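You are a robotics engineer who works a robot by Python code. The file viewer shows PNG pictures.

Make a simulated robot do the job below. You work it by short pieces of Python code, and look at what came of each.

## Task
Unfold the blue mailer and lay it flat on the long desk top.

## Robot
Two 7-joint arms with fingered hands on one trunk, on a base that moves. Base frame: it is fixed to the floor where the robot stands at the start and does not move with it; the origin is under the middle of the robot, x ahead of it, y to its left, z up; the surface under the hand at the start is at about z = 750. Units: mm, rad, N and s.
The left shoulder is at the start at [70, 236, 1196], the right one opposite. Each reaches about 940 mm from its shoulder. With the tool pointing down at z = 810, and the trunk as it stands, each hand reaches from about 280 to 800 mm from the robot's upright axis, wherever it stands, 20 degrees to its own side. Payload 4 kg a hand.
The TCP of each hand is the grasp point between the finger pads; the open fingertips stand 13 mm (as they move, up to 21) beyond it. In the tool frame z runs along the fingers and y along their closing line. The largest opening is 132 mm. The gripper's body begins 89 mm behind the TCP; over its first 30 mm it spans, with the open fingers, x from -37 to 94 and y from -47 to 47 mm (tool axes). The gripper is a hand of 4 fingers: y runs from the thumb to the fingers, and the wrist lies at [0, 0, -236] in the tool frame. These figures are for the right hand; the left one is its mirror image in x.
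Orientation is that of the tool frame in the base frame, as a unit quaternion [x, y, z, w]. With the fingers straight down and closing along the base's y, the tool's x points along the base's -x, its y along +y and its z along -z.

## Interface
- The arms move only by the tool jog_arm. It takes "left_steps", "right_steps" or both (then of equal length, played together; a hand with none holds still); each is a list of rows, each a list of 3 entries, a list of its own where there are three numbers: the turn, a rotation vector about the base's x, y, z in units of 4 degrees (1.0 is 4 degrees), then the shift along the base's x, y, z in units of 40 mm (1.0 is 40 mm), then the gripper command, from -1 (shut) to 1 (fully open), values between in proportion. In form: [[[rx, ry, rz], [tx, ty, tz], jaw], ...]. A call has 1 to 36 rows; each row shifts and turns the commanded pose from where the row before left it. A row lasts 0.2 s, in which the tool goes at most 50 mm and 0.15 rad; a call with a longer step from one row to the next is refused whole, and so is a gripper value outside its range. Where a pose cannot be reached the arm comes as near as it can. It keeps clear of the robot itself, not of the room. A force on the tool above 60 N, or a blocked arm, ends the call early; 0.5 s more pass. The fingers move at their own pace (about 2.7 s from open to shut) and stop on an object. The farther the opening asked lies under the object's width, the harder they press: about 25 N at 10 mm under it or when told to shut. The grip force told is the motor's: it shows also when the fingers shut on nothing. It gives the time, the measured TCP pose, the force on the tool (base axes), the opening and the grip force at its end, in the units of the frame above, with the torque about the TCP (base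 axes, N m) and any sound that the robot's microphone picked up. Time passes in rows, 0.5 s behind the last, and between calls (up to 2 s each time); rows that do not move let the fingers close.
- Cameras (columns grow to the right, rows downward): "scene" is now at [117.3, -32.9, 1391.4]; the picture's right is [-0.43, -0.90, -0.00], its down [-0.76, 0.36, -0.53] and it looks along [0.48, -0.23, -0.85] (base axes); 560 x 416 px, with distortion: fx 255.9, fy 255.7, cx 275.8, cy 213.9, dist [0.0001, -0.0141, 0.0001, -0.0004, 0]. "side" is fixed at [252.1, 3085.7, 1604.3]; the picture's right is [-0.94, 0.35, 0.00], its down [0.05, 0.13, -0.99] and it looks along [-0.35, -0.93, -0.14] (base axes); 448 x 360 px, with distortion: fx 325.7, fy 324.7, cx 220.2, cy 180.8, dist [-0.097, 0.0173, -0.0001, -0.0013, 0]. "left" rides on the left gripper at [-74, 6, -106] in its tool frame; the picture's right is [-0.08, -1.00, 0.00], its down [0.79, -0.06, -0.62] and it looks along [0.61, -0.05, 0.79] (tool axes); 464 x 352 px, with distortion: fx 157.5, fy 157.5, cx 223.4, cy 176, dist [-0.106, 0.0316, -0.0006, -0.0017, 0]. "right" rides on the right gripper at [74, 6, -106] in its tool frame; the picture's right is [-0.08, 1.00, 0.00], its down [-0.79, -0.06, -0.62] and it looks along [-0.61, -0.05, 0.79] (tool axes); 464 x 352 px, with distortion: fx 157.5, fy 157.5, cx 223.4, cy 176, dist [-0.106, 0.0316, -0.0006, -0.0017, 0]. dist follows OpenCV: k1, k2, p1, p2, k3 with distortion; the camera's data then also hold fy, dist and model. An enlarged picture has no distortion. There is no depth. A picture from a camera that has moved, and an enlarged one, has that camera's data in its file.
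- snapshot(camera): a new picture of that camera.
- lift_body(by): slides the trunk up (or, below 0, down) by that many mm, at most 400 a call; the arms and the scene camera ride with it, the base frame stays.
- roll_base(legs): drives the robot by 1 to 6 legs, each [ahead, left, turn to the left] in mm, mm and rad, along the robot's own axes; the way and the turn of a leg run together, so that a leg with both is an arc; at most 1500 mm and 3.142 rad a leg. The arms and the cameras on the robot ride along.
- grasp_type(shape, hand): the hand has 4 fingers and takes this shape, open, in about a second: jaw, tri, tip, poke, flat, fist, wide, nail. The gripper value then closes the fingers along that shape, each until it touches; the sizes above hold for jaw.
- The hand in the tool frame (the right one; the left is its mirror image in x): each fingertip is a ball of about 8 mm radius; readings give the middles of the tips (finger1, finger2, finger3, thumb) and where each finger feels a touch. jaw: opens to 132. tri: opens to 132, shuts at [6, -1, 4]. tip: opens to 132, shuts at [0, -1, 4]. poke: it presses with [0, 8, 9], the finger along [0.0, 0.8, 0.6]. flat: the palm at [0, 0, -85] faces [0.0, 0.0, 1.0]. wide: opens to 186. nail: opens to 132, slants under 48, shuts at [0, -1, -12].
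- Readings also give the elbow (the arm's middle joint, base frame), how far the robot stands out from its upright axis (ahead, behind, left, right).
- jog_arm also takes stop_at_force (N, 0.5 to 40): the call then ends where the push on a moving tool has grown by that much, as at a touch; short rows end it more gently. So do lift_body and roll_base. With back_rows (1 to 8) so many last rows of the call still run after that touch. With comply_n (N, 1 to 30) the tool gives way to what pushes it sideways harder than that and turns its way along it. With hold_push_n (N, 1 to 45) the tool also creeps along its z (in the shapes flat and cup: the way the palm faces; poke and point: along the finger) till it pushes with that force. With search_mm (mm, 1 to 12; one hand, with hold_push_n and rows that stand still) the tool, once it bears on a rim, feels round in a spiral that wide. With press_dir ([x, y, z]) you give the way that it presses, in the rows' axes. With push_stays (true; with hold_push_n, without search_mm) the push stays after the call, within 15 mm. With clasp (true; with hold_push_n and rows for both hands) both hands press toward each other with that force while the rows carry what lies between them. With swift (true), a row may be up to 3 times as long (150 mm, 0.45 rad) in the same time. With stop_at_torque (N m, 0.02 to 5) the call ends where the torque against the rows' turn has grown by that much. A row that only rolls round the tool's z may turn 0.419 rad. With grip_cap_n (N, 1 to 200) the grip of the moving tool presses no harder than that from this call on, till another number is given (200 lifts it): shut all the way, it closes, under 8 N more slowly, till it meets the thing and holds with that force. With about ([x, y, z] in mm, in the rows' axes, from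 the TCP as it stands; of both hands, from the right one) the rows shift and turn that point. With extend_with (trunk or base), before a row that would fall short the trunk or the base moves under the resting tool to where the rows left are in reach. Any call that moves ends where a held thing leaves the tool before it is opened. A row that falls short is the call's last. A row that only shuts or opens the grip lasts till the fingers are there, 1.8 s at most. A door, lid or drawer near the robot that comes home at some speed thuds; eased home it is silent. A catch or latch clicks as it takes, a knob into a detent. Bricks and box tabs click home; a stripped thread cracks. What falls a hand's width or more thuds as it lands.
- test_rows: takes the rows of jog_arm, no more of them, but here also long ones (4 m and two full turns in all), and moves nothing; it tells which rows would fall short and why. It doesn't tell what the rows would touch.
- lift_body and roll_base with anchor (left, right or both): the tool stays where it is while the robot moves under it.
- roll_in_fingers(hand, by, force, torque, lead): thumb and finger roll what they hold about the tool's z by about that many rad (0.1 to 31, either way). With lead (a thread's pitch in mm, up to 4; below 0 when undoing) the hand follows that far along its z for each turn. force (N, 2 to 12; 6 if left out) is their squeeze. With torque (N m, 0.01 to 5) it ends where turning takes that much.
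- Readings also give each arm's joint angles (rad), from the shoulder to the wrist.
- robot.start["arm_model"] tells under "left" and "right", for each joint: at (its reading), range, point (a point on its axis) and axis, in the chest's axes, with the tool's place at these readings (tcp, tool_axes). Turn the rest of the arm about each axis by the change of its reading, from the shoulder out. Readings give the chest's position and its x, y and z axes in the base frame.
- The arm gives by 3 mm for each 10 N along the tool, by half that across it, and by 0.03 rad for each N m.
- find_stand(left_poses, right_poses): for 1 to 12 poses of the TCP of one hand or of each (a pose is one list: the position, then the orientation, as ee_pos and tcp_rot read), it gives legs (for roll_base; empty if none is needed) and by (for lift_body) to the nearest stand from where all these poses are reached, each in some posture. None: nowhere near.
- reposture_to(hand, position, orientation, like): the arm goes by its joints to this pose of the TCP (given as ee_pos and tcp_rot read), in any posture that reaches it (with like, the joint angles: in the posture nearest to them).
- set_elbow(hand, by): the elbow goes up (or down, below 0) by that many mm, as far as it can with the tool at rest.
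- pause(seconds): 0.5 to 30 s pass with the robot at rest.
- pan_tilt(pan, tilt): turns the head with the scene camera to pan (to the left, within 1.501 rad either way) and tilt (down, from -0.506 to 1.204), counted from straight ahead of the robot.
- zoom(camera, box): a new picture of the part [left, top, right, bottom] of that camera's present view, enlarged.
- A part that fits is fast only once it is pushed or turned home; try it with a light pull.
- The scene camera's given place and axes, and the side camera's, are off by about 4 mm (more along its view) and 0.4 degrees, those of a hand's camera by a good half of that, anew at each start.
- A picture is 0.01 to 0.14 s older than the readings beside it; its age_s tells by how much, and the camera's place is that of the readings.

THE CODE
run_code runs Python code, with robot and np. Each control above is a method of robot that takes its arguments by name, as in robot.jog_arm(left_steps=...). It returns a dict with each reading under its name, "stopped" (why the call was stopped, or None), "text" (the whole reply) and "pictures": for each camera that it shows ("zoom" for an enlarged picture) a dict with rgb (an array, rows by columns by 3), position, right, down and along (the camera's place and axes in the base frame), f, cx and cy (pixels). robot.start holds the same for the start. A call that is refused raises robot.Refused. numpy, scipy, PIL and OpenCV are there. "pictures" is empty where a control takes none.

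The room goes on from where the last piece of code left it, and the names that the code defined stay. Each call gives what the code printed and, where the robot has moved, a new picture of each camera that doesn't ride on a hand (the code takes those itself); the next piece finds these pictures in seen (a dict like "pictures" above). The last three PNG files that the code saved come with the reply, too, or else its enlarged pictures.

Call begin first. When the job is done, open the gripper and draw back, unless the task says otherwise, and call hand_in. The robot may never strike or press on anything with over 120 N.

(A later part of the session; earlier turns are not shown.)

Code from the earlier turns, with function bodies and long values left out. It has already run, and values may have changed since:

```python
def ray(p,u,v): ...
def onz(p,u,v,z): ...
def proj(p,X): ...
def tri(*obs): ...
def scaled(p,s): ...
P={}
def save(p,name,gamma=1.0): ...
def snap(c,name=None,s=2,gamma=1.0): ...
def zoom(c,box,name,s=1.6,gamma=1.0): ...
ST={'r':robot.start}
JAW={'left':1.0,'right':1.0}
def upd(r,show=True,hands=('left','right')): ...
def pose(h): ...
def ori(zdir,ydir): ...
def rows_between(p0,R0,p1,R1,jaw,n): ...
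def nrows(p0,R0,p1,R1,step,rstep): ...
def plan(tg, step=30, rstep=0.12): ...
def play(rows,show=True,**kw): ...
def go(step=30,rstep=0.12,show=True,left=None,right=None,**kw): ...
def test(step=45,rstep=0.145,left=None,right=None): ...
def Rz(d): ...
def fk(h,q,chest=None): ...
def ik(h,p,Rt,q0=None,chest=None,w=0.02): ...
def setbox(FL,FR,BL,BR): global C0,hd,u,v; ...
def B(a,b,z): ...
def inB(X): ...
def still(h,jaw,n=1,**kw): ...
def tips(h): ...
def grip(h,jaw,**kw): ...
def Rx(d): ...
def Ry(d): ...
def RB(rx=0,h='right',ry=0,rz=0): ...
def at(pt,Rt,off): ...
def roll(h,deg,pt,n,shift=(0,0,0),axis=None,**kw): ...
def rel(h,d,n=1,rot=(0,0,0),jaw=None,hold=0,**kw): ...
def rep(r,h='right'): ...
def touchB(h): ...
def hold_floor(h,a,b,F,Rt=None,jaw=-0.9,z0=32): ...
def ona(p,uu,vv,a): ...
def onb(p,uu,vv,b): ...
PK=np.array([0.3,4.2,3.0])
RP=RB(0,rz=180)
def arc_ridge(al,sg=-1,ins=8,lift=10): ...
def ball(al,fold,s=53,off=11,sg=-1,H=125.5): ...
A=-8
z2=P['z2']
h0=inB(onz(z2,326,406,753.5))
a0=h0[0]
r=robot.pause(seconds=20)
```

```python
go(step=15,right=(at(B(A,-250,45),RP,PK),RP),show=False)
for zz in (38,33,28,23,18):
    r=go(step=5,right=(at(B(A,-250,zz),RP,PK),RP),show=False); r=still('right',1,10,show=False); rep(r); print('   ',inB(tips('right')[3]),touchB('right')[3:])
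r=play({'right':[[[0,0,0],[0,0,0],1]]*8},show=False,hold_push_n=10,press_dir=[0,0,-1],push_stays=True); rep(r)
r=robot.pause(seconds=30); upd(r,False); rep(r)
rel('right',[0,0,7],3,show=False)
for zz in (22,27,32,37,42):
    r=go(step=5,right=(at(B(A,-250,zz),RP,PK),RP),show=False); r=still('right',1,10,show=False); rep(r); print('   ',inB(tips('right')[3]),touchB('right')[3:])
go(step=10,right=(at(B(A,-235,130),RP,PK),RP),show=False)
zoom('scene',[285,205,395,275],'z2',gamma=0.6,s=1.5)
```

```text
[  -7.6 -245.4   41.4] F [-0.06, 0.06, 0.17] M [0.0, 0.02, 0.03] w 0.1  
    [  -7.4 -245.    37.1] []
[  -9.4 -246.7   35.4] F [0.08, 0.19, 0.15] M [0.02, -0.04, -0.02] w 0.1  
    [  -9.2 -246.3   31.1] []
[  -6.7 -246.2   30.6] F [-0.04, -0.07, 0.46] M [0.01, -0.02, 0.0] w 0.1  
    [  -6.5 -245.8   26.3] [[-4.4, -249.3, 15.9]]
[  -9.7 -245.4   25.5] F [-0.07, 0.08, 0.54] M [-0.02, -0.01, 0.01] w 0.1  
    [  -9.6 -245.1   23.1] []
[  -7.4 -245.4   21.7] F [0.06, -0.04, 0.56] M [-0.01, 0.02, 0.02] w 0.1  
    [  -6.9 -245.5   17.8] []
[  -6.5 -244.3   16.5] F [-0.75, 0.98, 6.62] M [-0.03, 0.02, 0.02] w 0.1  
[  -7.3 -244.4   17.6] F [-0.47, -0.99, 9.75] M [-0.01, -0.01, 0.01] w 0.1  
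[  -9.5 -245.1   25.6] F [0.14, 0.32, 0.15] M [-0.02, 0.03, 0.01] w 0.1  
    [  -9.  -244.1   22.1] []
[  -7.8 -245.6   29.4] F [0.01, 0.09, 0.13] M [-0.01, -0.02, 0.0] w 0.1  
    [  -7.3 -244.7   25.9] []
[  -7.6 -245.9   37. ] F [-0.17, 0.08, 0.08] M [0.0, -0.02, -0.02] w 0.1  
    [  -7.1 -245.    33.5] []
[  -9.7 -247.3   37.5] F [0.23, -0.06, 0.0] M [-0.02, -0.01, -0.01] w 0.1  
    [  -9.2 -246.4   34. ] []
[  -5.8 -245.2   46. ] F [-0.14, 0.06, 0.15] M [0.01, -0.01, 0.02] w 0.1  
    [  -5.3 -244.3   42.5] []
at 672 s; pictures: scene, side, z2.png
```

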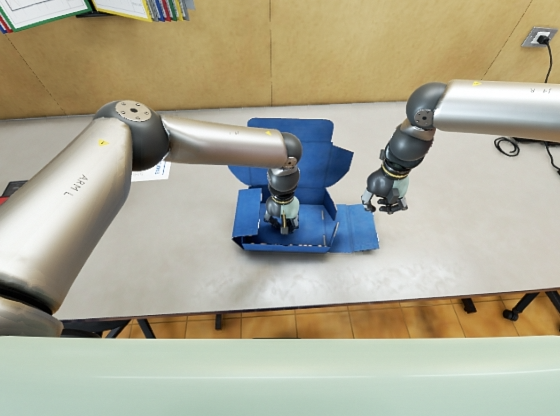

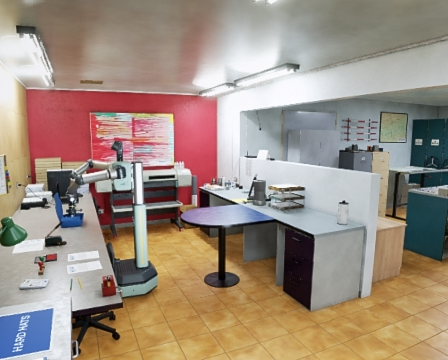

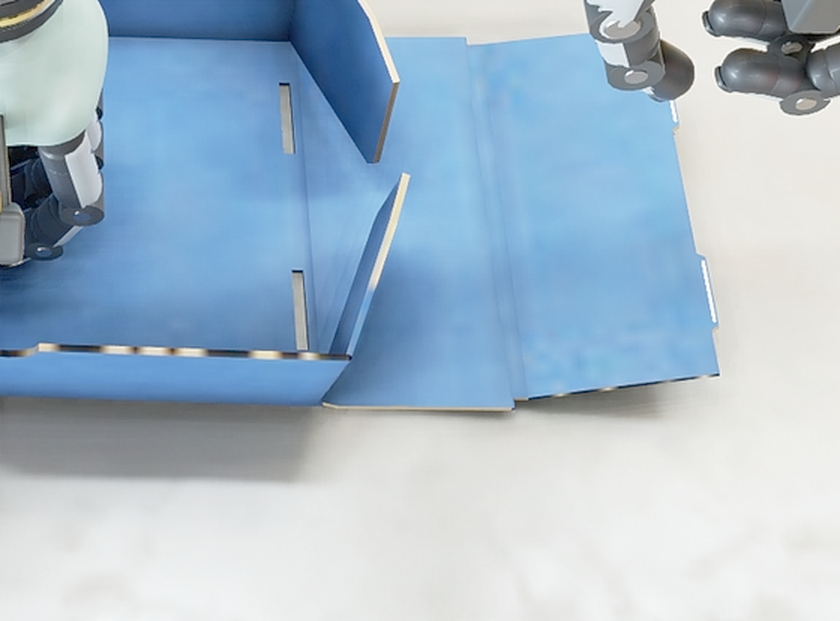

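```python
rel('left',[0,0,28],6,show=False)
go(step=15,left=[(B(-5,15,150),RB(0,'left')),(B(-40,230,175),RB(0,'left'))],show=False)
LP=RB(0,'left',rz=-180)
go(step=20,left=[(B(-40,260,175),RB(0,'left',rz=-90)),(B(-40,260,175),LP)])
r=robot.grasp_type(shape='poke',hand='left'); upd(r,False); JAW['left']=1
print(r['left_fingertips'],r['left_joint angles'])
zoom('scene',[215,180,395,275],'z1',gamma=0.6,s=2)
```

```text
left [493.2  -0.8 924.7] F [0.9 0.5 0.8] M [0.0, 0.0, 0.0] w 6.1 g 0.1
[[-23.3, 8.9, -31.8], [-0.2, 9.8, -29.5], [23.3, 9.2, -30.7], [0.5, 2.0, 4.8]] [1.944, 0.693, -2.194, 1.93, -1.127, 0.138, -2.0]
at 688 s; pictures: scene, side, z1.png
```

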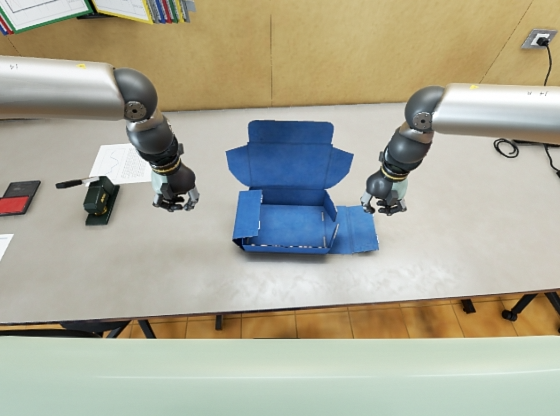

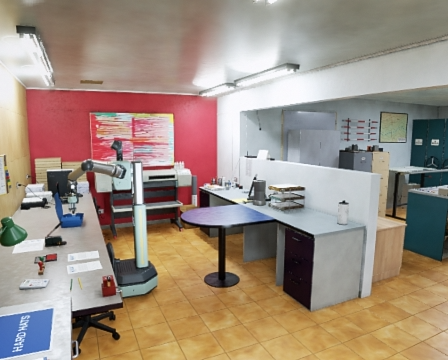

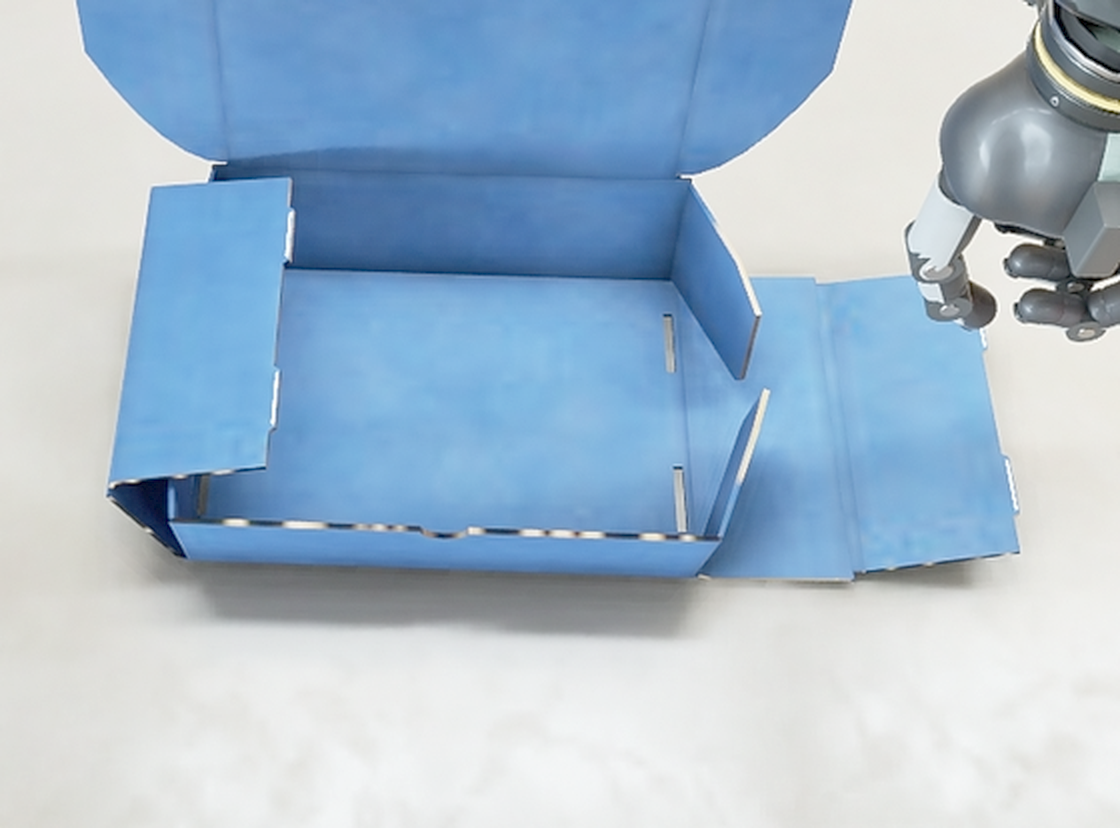

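```python
z1=P['z1']
hl=inB(onz(z1,184,558,753.5)); hr=inB(onz(z1,699,577,753.5)); print(hl,hr,inB(onz(z1,672,281,755)))
a0=hl[0]
print('outer top',ona(z1,108,495,a0),'ridge',ona(z1,112,484,a0+5),'edge',ona(z1,267,468,a0+5))
def hold_poke(h,a,b,F,Rt,z0=35):
    go(step=15,show=False,**{h:(at(B(a,b,z0),Rt,PK),Rt)})
    go(step=2.5,show=False,stop_at_force=2,**{h:(at(B(a,b,8),Rt,PK),Rt)})
    r=play({h:[[[0,0,0],[0,0,0],JAW[h]]]*6},show=False,hold_push_n=F,push_stays=True,press_dir=[0,0,-1]); rep(r,h)
go(step=20,right=[(at(B(-15,-150,140),RP,PK),RP),(at(B(-15,-52,130),RP,PK),RP)],show=False)
hold_poke('right',-12,-52,14,RP)
zoom('scene',[215,180,395,275],'z2',gamma=0.6,s=2)
```

```text
[-83.1 123.8   3.5] [ -85.5 -126.     3.5] [  86.2 -124.5    5. ]
outer top [-83.1 151.3  70.3] ridge [-78.1 149.9  71.5] edge [-78.1  78.5  91.3]
[-11.5 -44.9  15.7] F [-1.49, 3.02, 12.18] M [-0.09, 0.04, 0.0] w 0.1
at 697 s; pictures: scene, side, z2.png
```

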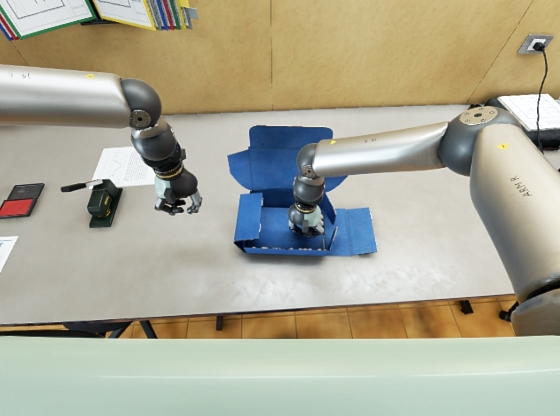

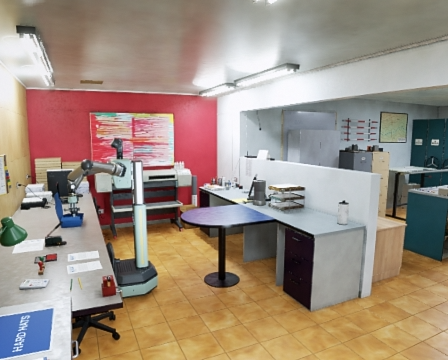

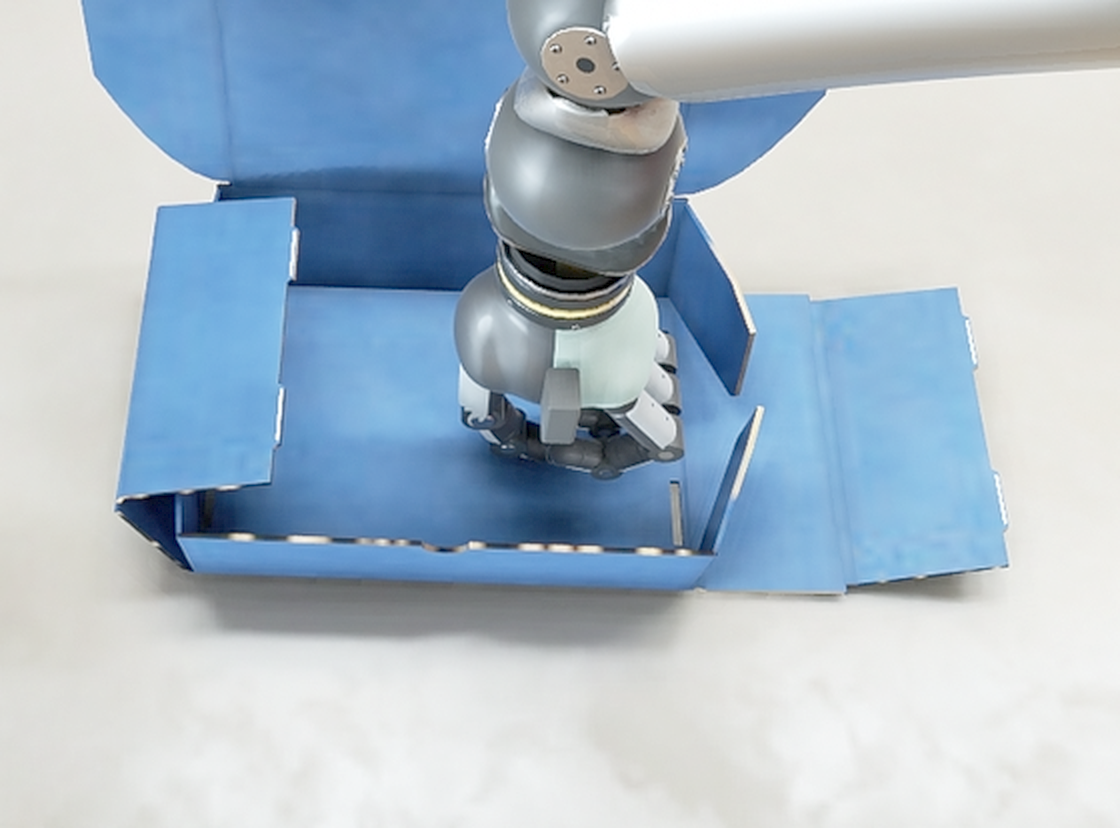

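```python
PKL=np.array([0.3,2.5,4.3])
LP8=RB(-8,'left',rz=-180); A=-2
go(step=20,left=[(at(B(A,200,150),LP8,PKL),LP8),(at(B(A,68,135),LP8,PKL),LP8),(at(B(A,64,100),LP8,PKL),LP8)],show=False)
go(step=4,left=[(at(B(A,66,83),LP8,PKL),LP8),(at(B(A,82,72),LP8,PKL),LP8)],stop_at_force=4)
print(inB(tips('left')[3]),touchB('left'))
for al,fo in ((25,92),(34,88),(45,88)):
    b,zz=ball(al,fo,sg=1,H=124)
    r=go(step=4,left=(at(B(A,b,zz),LP,PKL),LP),show=False,stop_at_force=10); rep(r,'left'); print('   ',round(b),round(zz),inB(tips('left')[3]),touchB('left'))
zoom('scene',[190,190,300,265],'z2',gamma=0.6,s=1.5)
snap('left',gamma=0.6)
```

```text
left [ 528.2 -181.9  826.6] F [ 0.3 -0.4  0. ] M [0.02, 0.01, -0.01] w 0.0 g 0.0
  right_touch [None, None, None, [0.7, 2.9, 12.6]]
[-0.4 79.5 72.4] []
[ -2.2 101.6  89.8] F [0.2, 0.2, 1.0] M [-0.03, 0.02, 0.02] w 0.0  
    103 83 [ -2.4 101.9  85.6] []
[ -2.2 113.4  91.2] F [1.7, -0.3, -0.3] M [-0.01, -0.04, 0.0] w 0.0  
    117 89 [ -2.4 113.7  87. ] [None, None, None, [-2.2, 108.1, 102.8]]
[ -2.  132.7  92.1] F [-1.0, -0.5, -0.1] M [-0.02, 0.0, 0.0] w 0.0  
    134 88 [ -2.6 131.4  88.2] [None, None, None, [-2.2, 137.7, 94.9]]
at 707 s; pictures: scene, side, z2.png, left.png
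```

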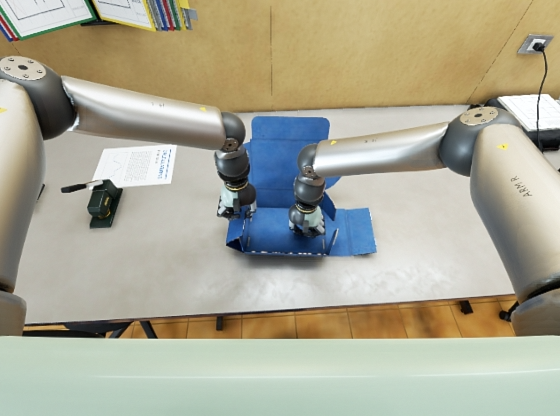

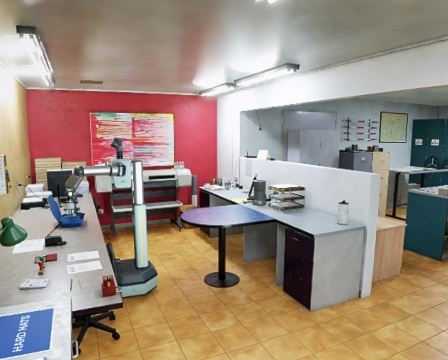

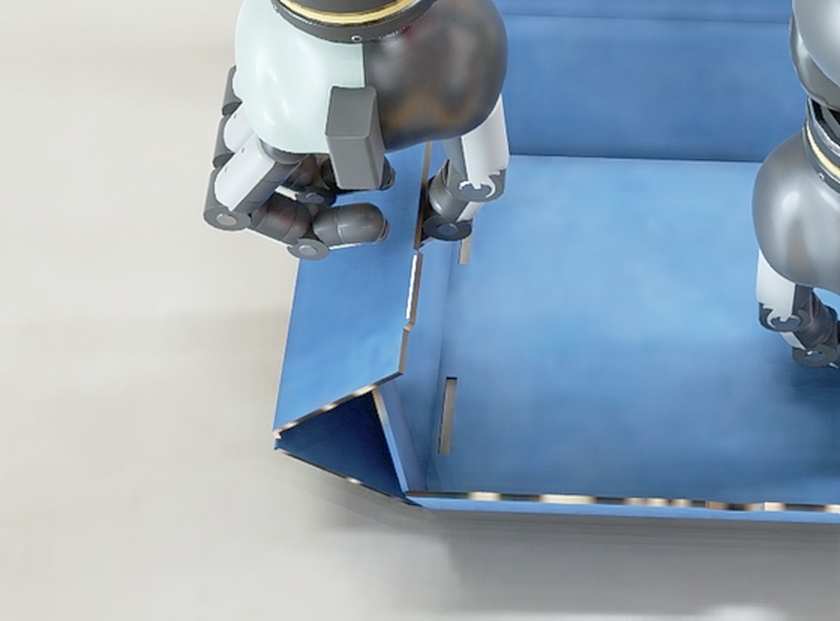

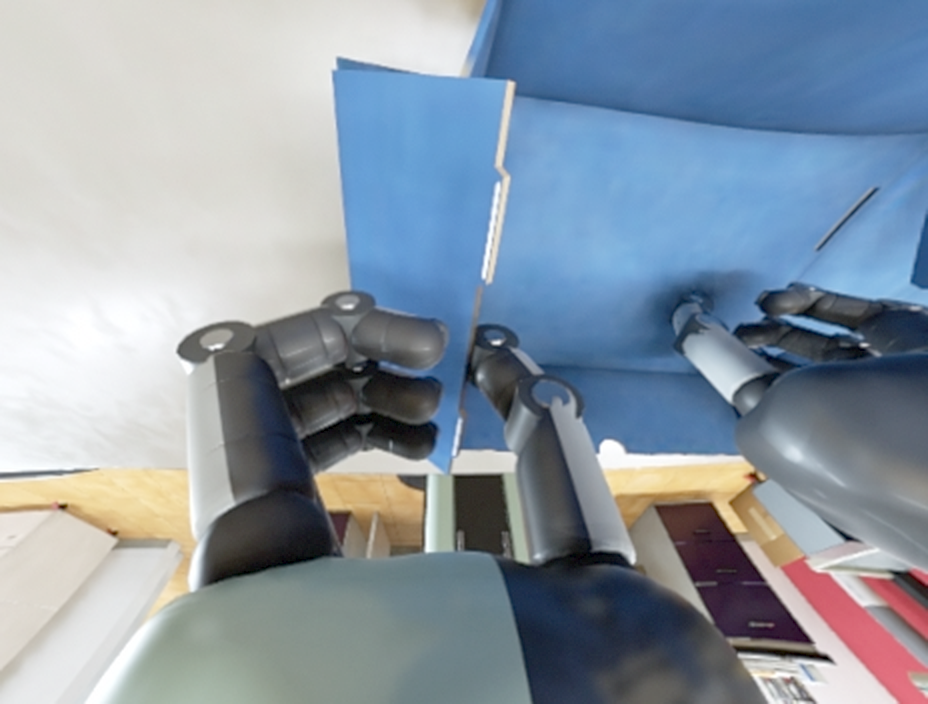

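```python
for al,fo in ((58,86),(72,83),(84,76),(88,55),(89,35),(90,18),(90,5)):
    b,zz=ball(al,fo,s=52,sg=1,H=124)
    r=go(step=5,left=(at(B(A,b,zz),LP,PKL),LP),show=False,stop_at_force=8); rep(r,'left'); print('   ',round(b),round(zz),inB(tips('left')[3]),touchB('left'))
r=play({'left':[[[0,0,0],[0,0,0],1]]*20},show=False,hold_push_n=8,press_dir=[0,0,-1]); rep(r,'left'); print(inB(tips('left')[3]))
go(step=6,left=(at(B(A,250,45),LP,PKL),LP),show=False)
go(step=15,left=(at(B(A,250,150),LP,PKL),LP),show=False)
zoom('scene',[165,150,405,285],'z2',gamma=0.6,s=2)
zoom('side',[40,185,115,240],'z3',gamma=0.6,s=2)
```

```text
[ -0.9 150.6  88.7] F [0.2, -1.4, -0.2] M [-0.04, 0.0, 0.01] w 0.0  
    154 85 [ -1.1 149.5  85.5] [None, None, None, [-1.8, 158.5, 90.7]]
[ -2.1 174.5  80.4] F [0.4, -0.3, -0.3] M [0.0, -0.02, -0.01] w 0.0  
    176 76 [ -2.4 174.   76.4] [None, None, None, [-2.6, 181.5, 77.8]]
[ -1.7 191.9  69.7] F [0.2, -0.5, 0.3] M [-0.01, 0.05, -0.03] w 0.0  
    196 64 [ -2.2 190.4  65.6] [None, None, [-26.7, 199.8, 96.7], [-1.2, 198.8, 65.7]]
[ -2.6 217.6  59.5] F [0.0, -0.3, 0.3] M [0.02, 0.02, 0.02] w 0.0  
    219 56 [ -2.1 218.9  57.1] [None, None, None, [-2.3, 226.9, 52.0]]
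[ -1.4 232.9  49.5] F [0.5, -0.3, 0.6] M [0.0, 0.0, 0.0] w 0.0  
    236 44 [ -1.7 231.5  45.5] [None, None, None, [-1.3, 234.6, 34.2]]
[ -1.4 243.1  33.2] F [-0.2, -1.0, 0.3] M [0.02, -0.04, 0.0] w 0.0  
    246 30 [ -1.2 244.5  29.6] [None, None, None, [0.9, 246.2, 18.9]]
[ -2.8 248.3  23.4] F [0.7, 0.0, 0.8] M [0.01, -0.03, -0.05] w 0.0  
    251 19 [ -2.8 247.5  19.3] [None, None, None, [2.9, 250.6, 8.5]]
[ -2.  247.4  18.1] F [-0.52, 0.05, 6.72] M [0.04, -0.01, 0.0] w 0.0  
[ -1.9 246.6  14. ]
at 726 s; pictures: scene, side, z2.png, z3.png
```

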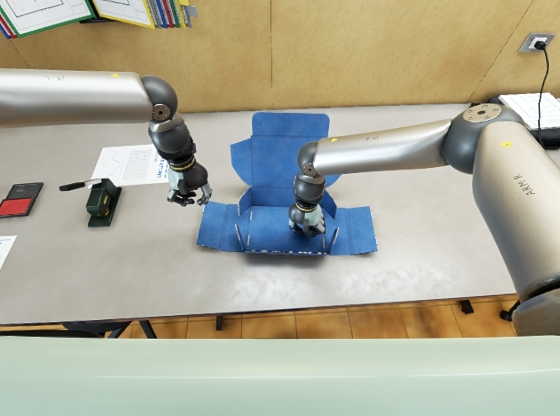

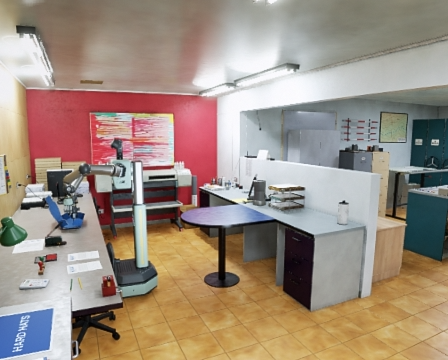

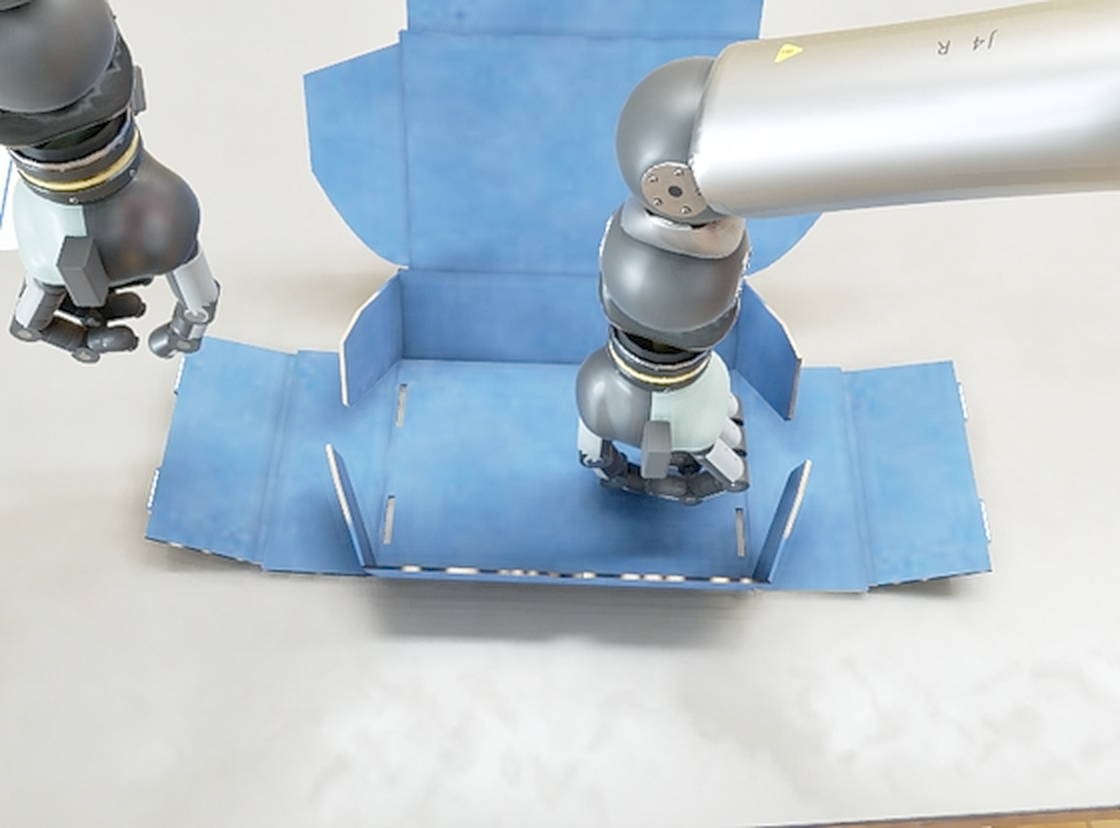

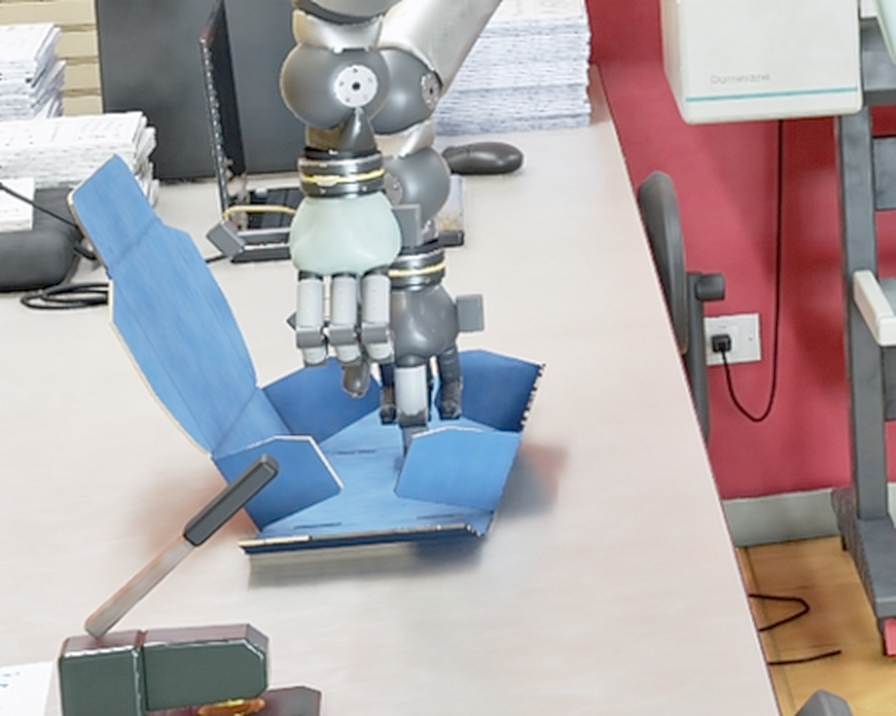

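```python
def fw(lam,s=54,off=11):
    l=np.radians(lam); return -(85+s*np.sin(l)-off*np.cos(l)),3.5+s*np.cos(l)+off*np.sin(l)
bb=42
go(step=20,left=[(at(B(-75,200,150),LP,PKL),LP),(at(B(-80,bb,130),LP,PKL),LP),(at(B(-82,bb,66),LP,PKL),LP)],show=False)
for lam in (25,45,65,85):
    a_,zz=fw(lam)
    r=go(step=5,left=(at(B(a_,bb,zz),LP,PKL),LP),show=False,stop_at_force=8); r=still('left',1,4,show=False); rep(r,'left'); print('   ',round(a_),round(zz),inB(tips('left')[3]),touchB('left'))
r=play({'left':[[[0,0,0],[0,0,0],1]]*20},show=False,hold_push_n=8,press_dir=[0,0,-1]); rep(r,'left'); print(inB(tips('left')[3]))
go(step=6,left=(at(B(-135,bb,45),LP,PKL),LP),show=False)
go(step=15,left=(at(B(-125,bb,140),LP,PKL),LP),show=False)
go(step=20,left=(at(B(-100,230,160),LP,PKL),LP),show=False)
zoom('scene',[165,160,405,295],'z2',gamma=0.6,s=2)
zoom('side',[40,185,115,240],'z3',gamma=0.6,s=2)
```

```text
[-98.2  38.5  60.8] F [0.04, -0.1, -0.04] M [0.0, 0.01, 0.0] w 0.0  
    -98 57 [-98.1  37.7  56.7] []
[-114.7   40.1   54. ] F [1.65, -0.73, 1.24] M [-0.02, -0.04, 0.02] w 0.0  
    -115 49 [-114.6   39.3   49.9] [None, None, None, [-120.3, 43.4, 38.5]]
[-129.5   40.3   40.6] F [1.72, 0.39, 1.47] M [0.0, 0.03, 0.0] w 0.0  
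    -129 36 [-129.    40.8   36.5] [None, None, None, [-135.8, 43.2, 26.6]]
[-136.4   39.3   24.2] F [0.57, 0.09, 1.36] M [-0.01, 0.0, 0.01] w 0.0  
    -138 19 [-135.9   39.8   20.1] [None, None, None, [-142.4, 42.0, 8.7]]
[-137.7   39.8   17.7] F [-0.64, -0.51, 5.98] M [0.03, 0.03, -0.05] w 0.0  
[-137.2   40.3   13.6]
at 750 s; pictures: scene, side, z2.png, z3.png
```

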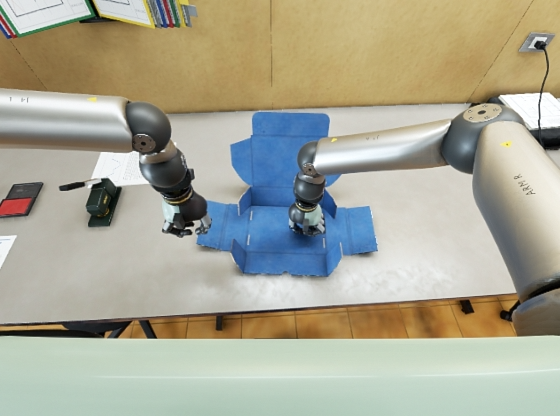

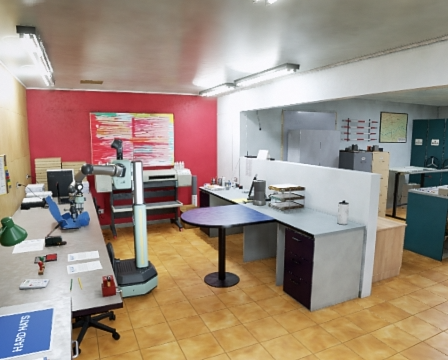

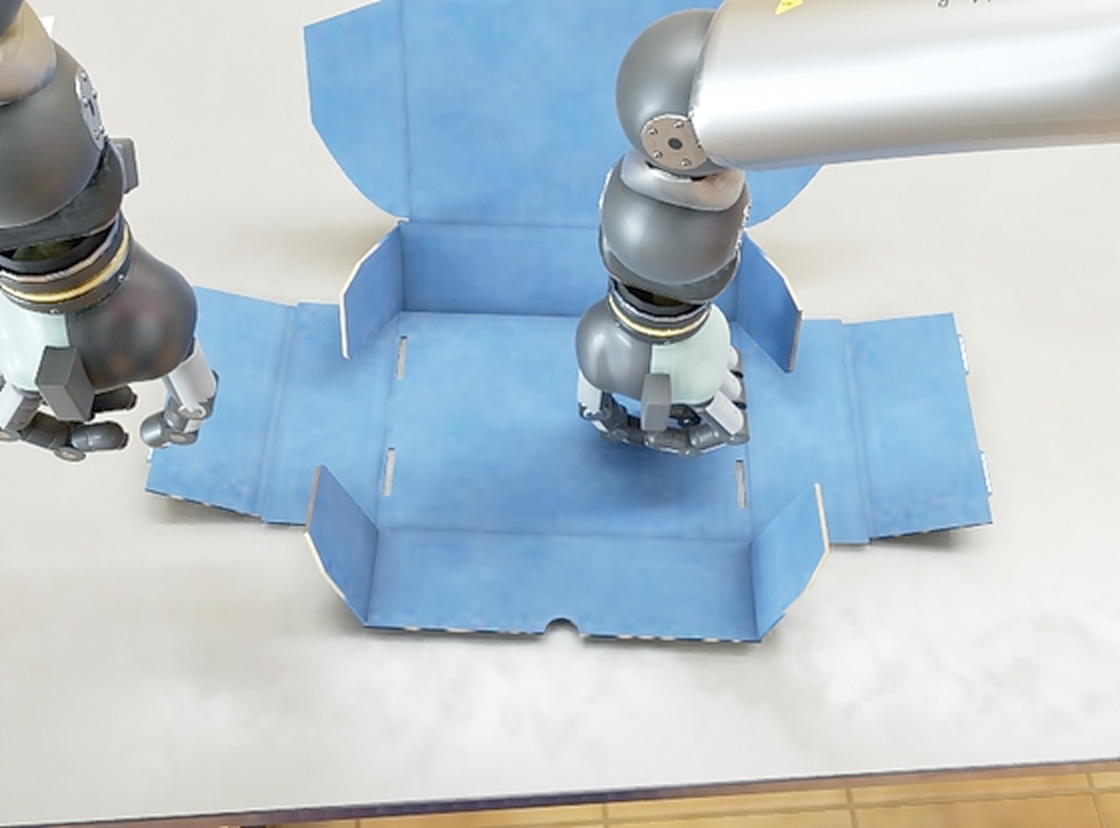

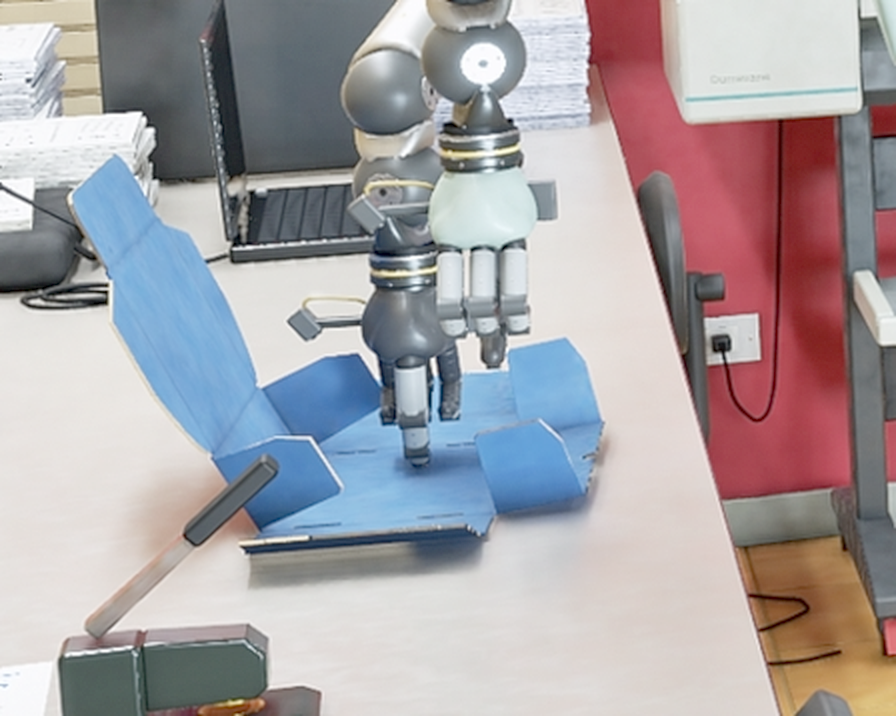

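```python
z2=P['z2']
print('hinges',inB(onz(z2,378,528,755)),inB(onz(z2,752,541,755)),inB(onz(z2,402,311,755)))
print('front edge',onb(z2,367,626,121),onb(z2,762,642,-124))
def ear(fold,s=50,off=11,sg=1,H=121,z0=8):
    f=np.radians(fold); return sg*(H+s*np.cos(f)-off*np.sin(f)),z0+s*np.sin(f)+off*np.cos(f)
AE=-118
go(step=20,left=[(at(B(AE,110,140),LP,PKL),LP),(at(B(AE,112,66),LP,PKL),LP)],show=False)
for fo,z0 in ((65,10),(45,8),(25,5),(8,4)):
    b,zz=ear(fo,z0=z0)
    r=go(step=5,left=(at(B(AE,b,zz),LP,PKL),LP),show=False,stop_at_force=8); r=still('left',1,4,show=False); rep(r,'left'); print('   ',round(b),round(zz),inB(tips('left')[3]),touchB('left'))
r=play({'left':[[[0,0,0],[0,0,0],1]]*20},show=False,hold_push_n=8,press_dir=[0,0,-1]); rep(r,'left'); print(inB(tips('left')[3]))
go(step=6,left=(at(B(AE,168,50),LP,PKL),LP),show=False)
go(step=15,left=[(at(B(AE,168,130),LP,PKL),LP),(at(B(-100,300,160),LP,PKL),LP)],show=False)
zoom('scene',[165,160,405,295],'z2',gamma=0.6,s=2)
zoom('side',[40,185,115,240],'z3',gamma=0.6,s=2)
```

```text
hinges [-83.7 121.2   5. ] [ -85.4 -123.6    5. ] [ 89.  119.6   5. ]
front edge [-152.6  121.    11.8] [-154.2 -124.     8.5]
[-119.1  129.7   65. ] F [-0.16, 0.06, -0.1] M [0.0, -0.03, 0.02] w 0.0  
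    132 60 [-118.5  130.2   60.9] []
[-116.8  145.7   56.7] F [-0.01, -0.37, 0.3] M [0.0, -0.02, 0.01] w 0.0  
    149 51 [-116.4  146.2   52.6] [None, None, None, [-119.3, 150.8, 44.9]]
[-117.8  159.5   40.1] F [0.15, -0.2, 0.51] M [-0.01, -0.03, 0.0] w 0.0  
    162 36 [-117.3  160.    36. ] [None, None, None, [-123.9, 162.7, 25.5]]
[-117.7  166.6   24.6] F [0.06, -0.07, 0.11] M [-0.01, 0.01, 0.03] w 0.0  
    169 22 [-117.2  167.1   20.5] []
[-118.3  166.4   18.4] F [-0.05, -0.73, 6.18] M [0.02, 0.01, 0.01] w 0.0  
[-117.8  166.9   14.3]
at 771 s; pictures: scene, side, z2.png, z3.png
```

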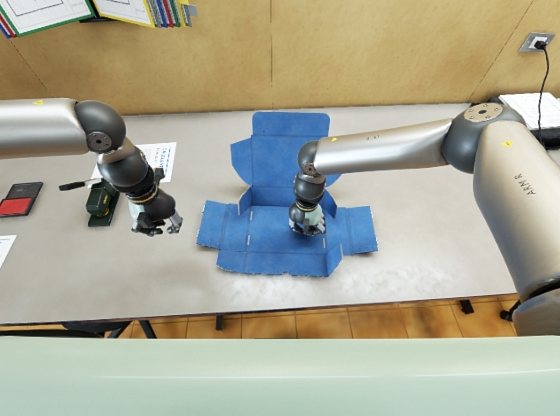

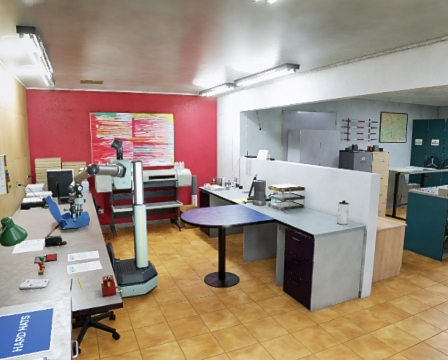

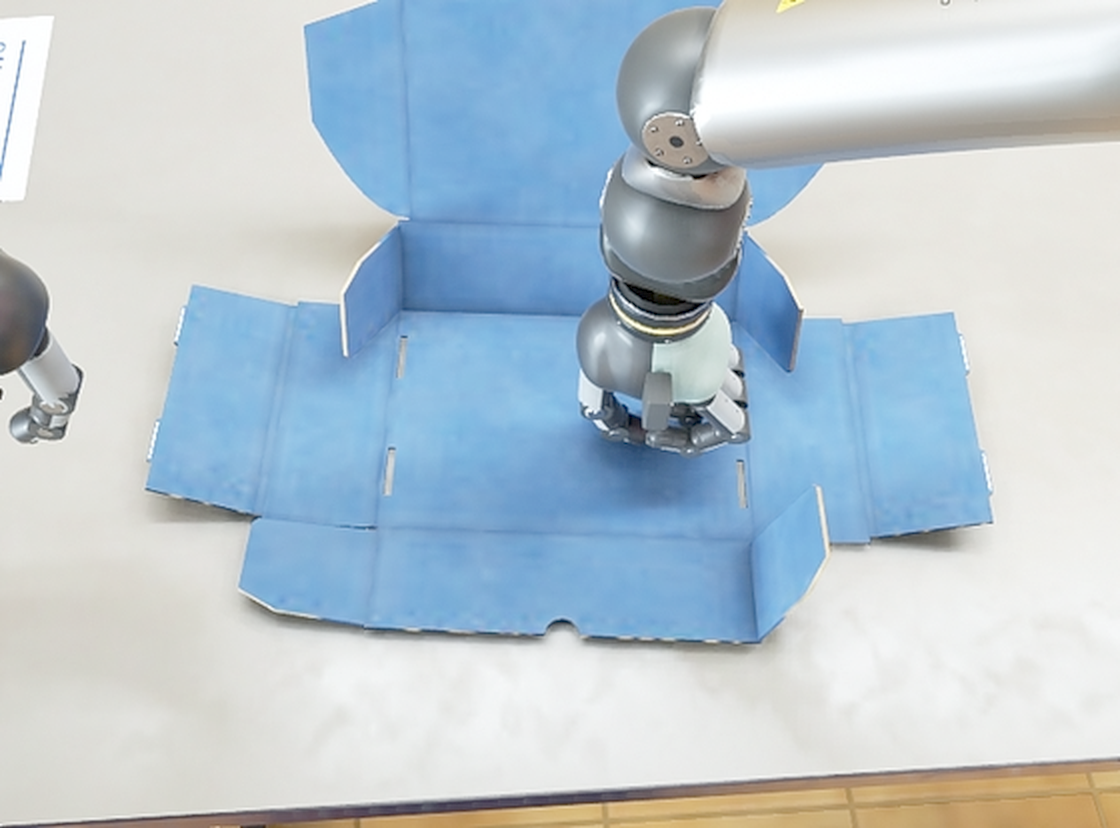

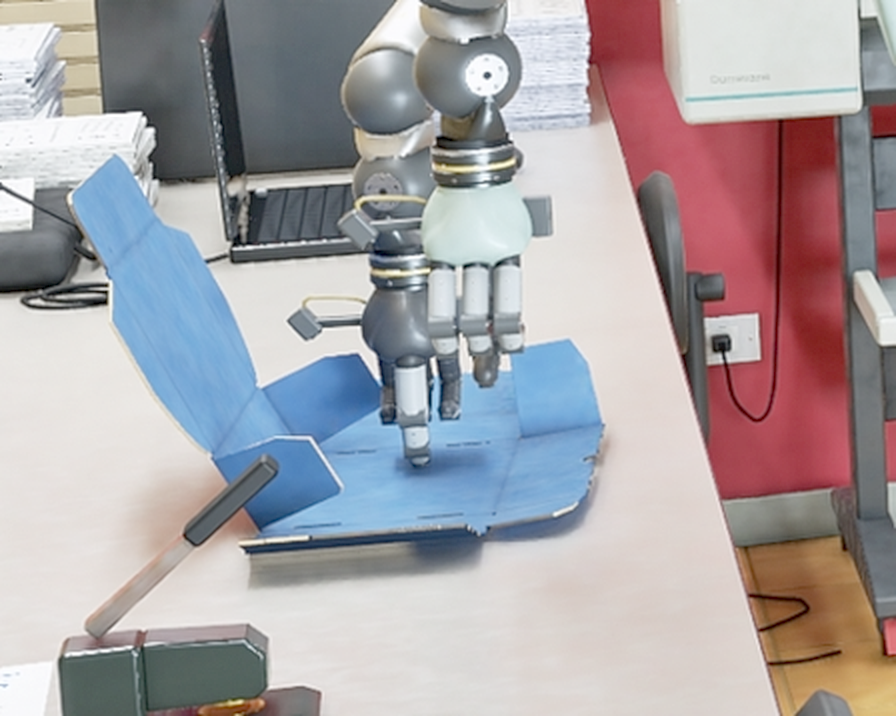

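```python
LP15=RB(0,'left',ry=-15,rz=-180)
def bw(lam,s=54,off=11):
    l=np.radians(lam); return (88+s*np.sin(l)-off*np.cos(l)),3.5+s*np.cos(l)+off*np.sin(l)
bb=48
go(step=20,left=[(at(B(20,200,165),LP15,PKL),LP15),(at(B(65,bb+10,150),LP15,PKL),LP15),(at(B(88,bb,66),LP15,PKL),LP15)],show=False,stop_at_force=6)
for lam in (33,48,62,75,86):
    a_,zz=bw(lam); Rt=LP15 if lam<60 else LP
    r=go(step=4,left=(at(B(a_,bb,zz),Rt,PKL),Rt),show=False,stop_at_force=8); r=still('left',1,4,show=False); rep(r,'left'); print('   ',round(a_),round(zz),inB(tips('left')[3]),touchB('left'))
r=play({'left':[[[0,0,0],[0,0,0],1]]*20},show=False,hold_push_n=8,press_dir=[0,0,-1]); rep(r,'left'); print(inB(tips('left')[3]))
go(step=6,left=(at(B(140,bb,45),LP,PKL),LP),show=False)
go(step=15,left=(at(B(130,bb+10,140),LP,PKL),LP),show=False)
go(step=20,left=(at(B(60,260,170),LP,PKL),LP),show=False)
zoom('scene',[165,110,405,295],'z2',gamma=0.6,s=2)
zoom('side',[25,185,115,250],'z3',gamma=0.6,s=2)
```

```text
[107.9  45.5  58.3] F [-0.22, -0.03, 0.24] M [0.01, 0.01, 0.03] w 0.0  
    108 55 [108.9  45.5  54.3] [None, None, None, [117.8, 48.5, 44.7]]
[119.   45.   52.3] F [-1.2, 0.38, 0.73] M [0.01, 0.01, 0.0] w 0.0  
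    121 48 [120.1  45.   48.3] [None, None, None, [128.6, 49.0, 40.5]]
[131.7  45.9  41.2] F [-0.05, -0.07, 0.14] M [0.02, -0.02, -0.01] w 0.0  
    131 39 [132.1  46.4  38.1] []
[131.3  47.1  40.4] F [-0.11, 0.31, 0.34] M [-0.04, -0.01, -0.02] w 0.0  
    137 28 [131.3  47.5  36.5] []
[132.5  45.   33.4] F [-0.07, 0.35, 0.7] M [-0.02, 0.01, 0.02] w 0.0  
    141 18 [132.6  45.3  29.1] [None, None, None, [138.5, 48.1, 18.7]]
[130.1  44.   28.2] F [0.08, 0.09, 0.92] M [0.03, 0.02, 0.01] w 0.0  
[130.2  44.3  23.9]
at 808 s; pictures: scene, side, z2.png, z3.png
```

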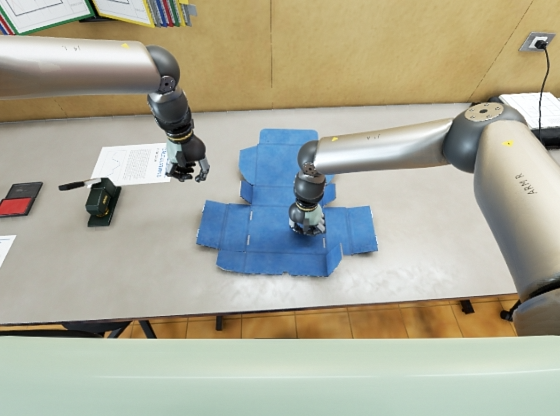

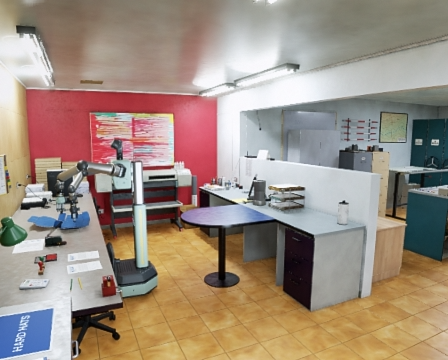

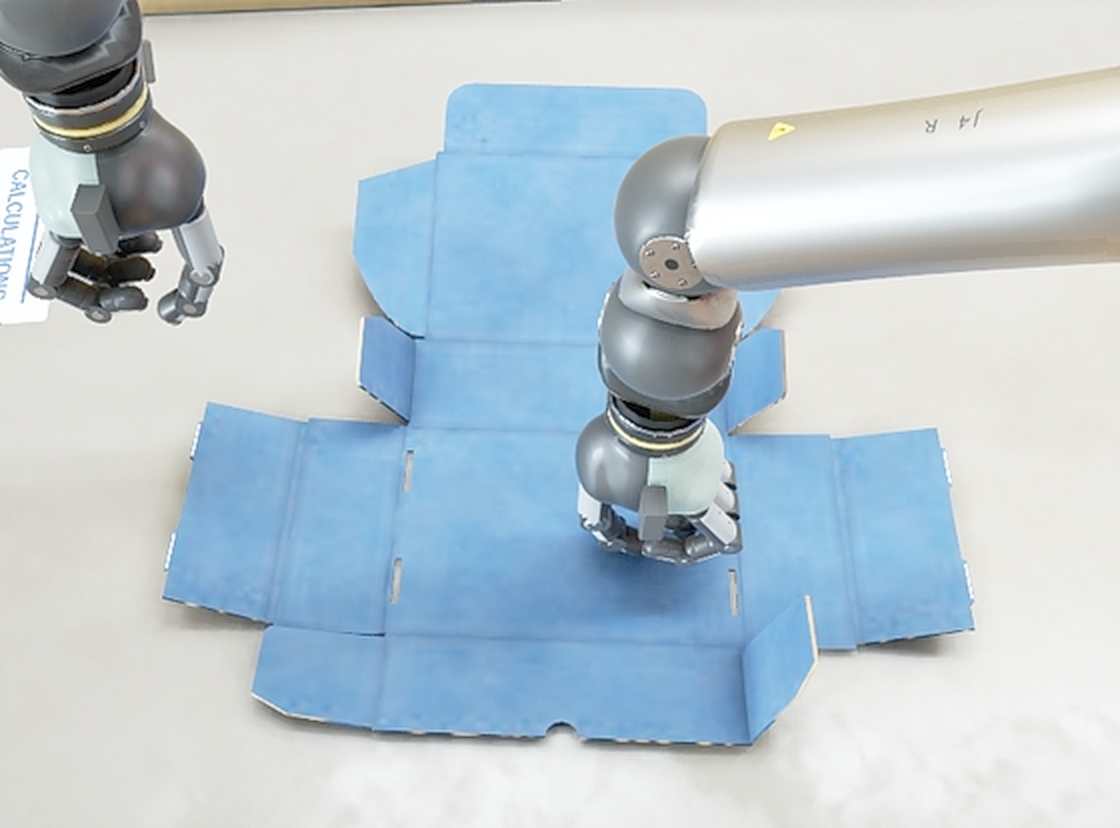

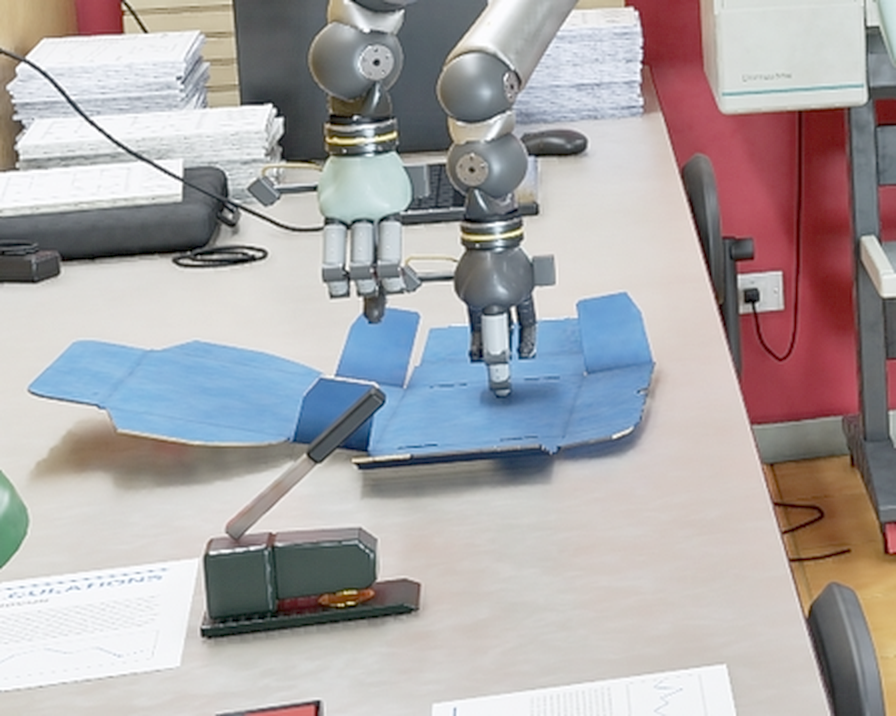

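```python
rel('right',[0,0,25],5,show=False)
go(step=20,right=(at(B(-12,-60,150),RP,PK),RP),left=(at(B(30,230,200),LP,PKL),LP),show=False)
print(ST['r']['chest position'])
r=robot.lift_body(by=-70); upd(r); print(r['chest position'])
test(left=[(at(B(120,110,140),LP,PKL),LP),(at(B(140,48,60),LP,PKL),LP),(at(B(140,48,10),LP,PKL),LP),(at(B(125,170,10),LP,PKL),LP)])
hold_poke('right',20,-55,10,RP)
print(ST['r']['chest position'])
```

```text
[5.7, -230.4, 1286.1]
left [562.4 -33.5 884.8] F [0.  0.1 0. ] M [-0.01, 0.0, -0.01] w 0.0 g 0.1
right [ 512.6 -317.2  831.8] F [-0.7 -0.3 -1.1] M [0.0, 0.0, 0.03] w 0.1 g 0.1
[6.2, -230.1, 1220.6]
12 rows: every row is in reach
left fingertips at the last pose, as now bent (base frame): [[680.0, -89.0, 797.0], [657.0, -88.0, 797.0], [634.0, -88.0, 797.0], [656.0, -99.0, 760.0]]
[ 19.3 -48.8  17.1] F [-1.42, 1.83, 8.49] M [-0.02, 0.02, -0.04] w 0.1  
[3.9, -228.4, 1221.3]
at 817 s; pictures: scene, side
```

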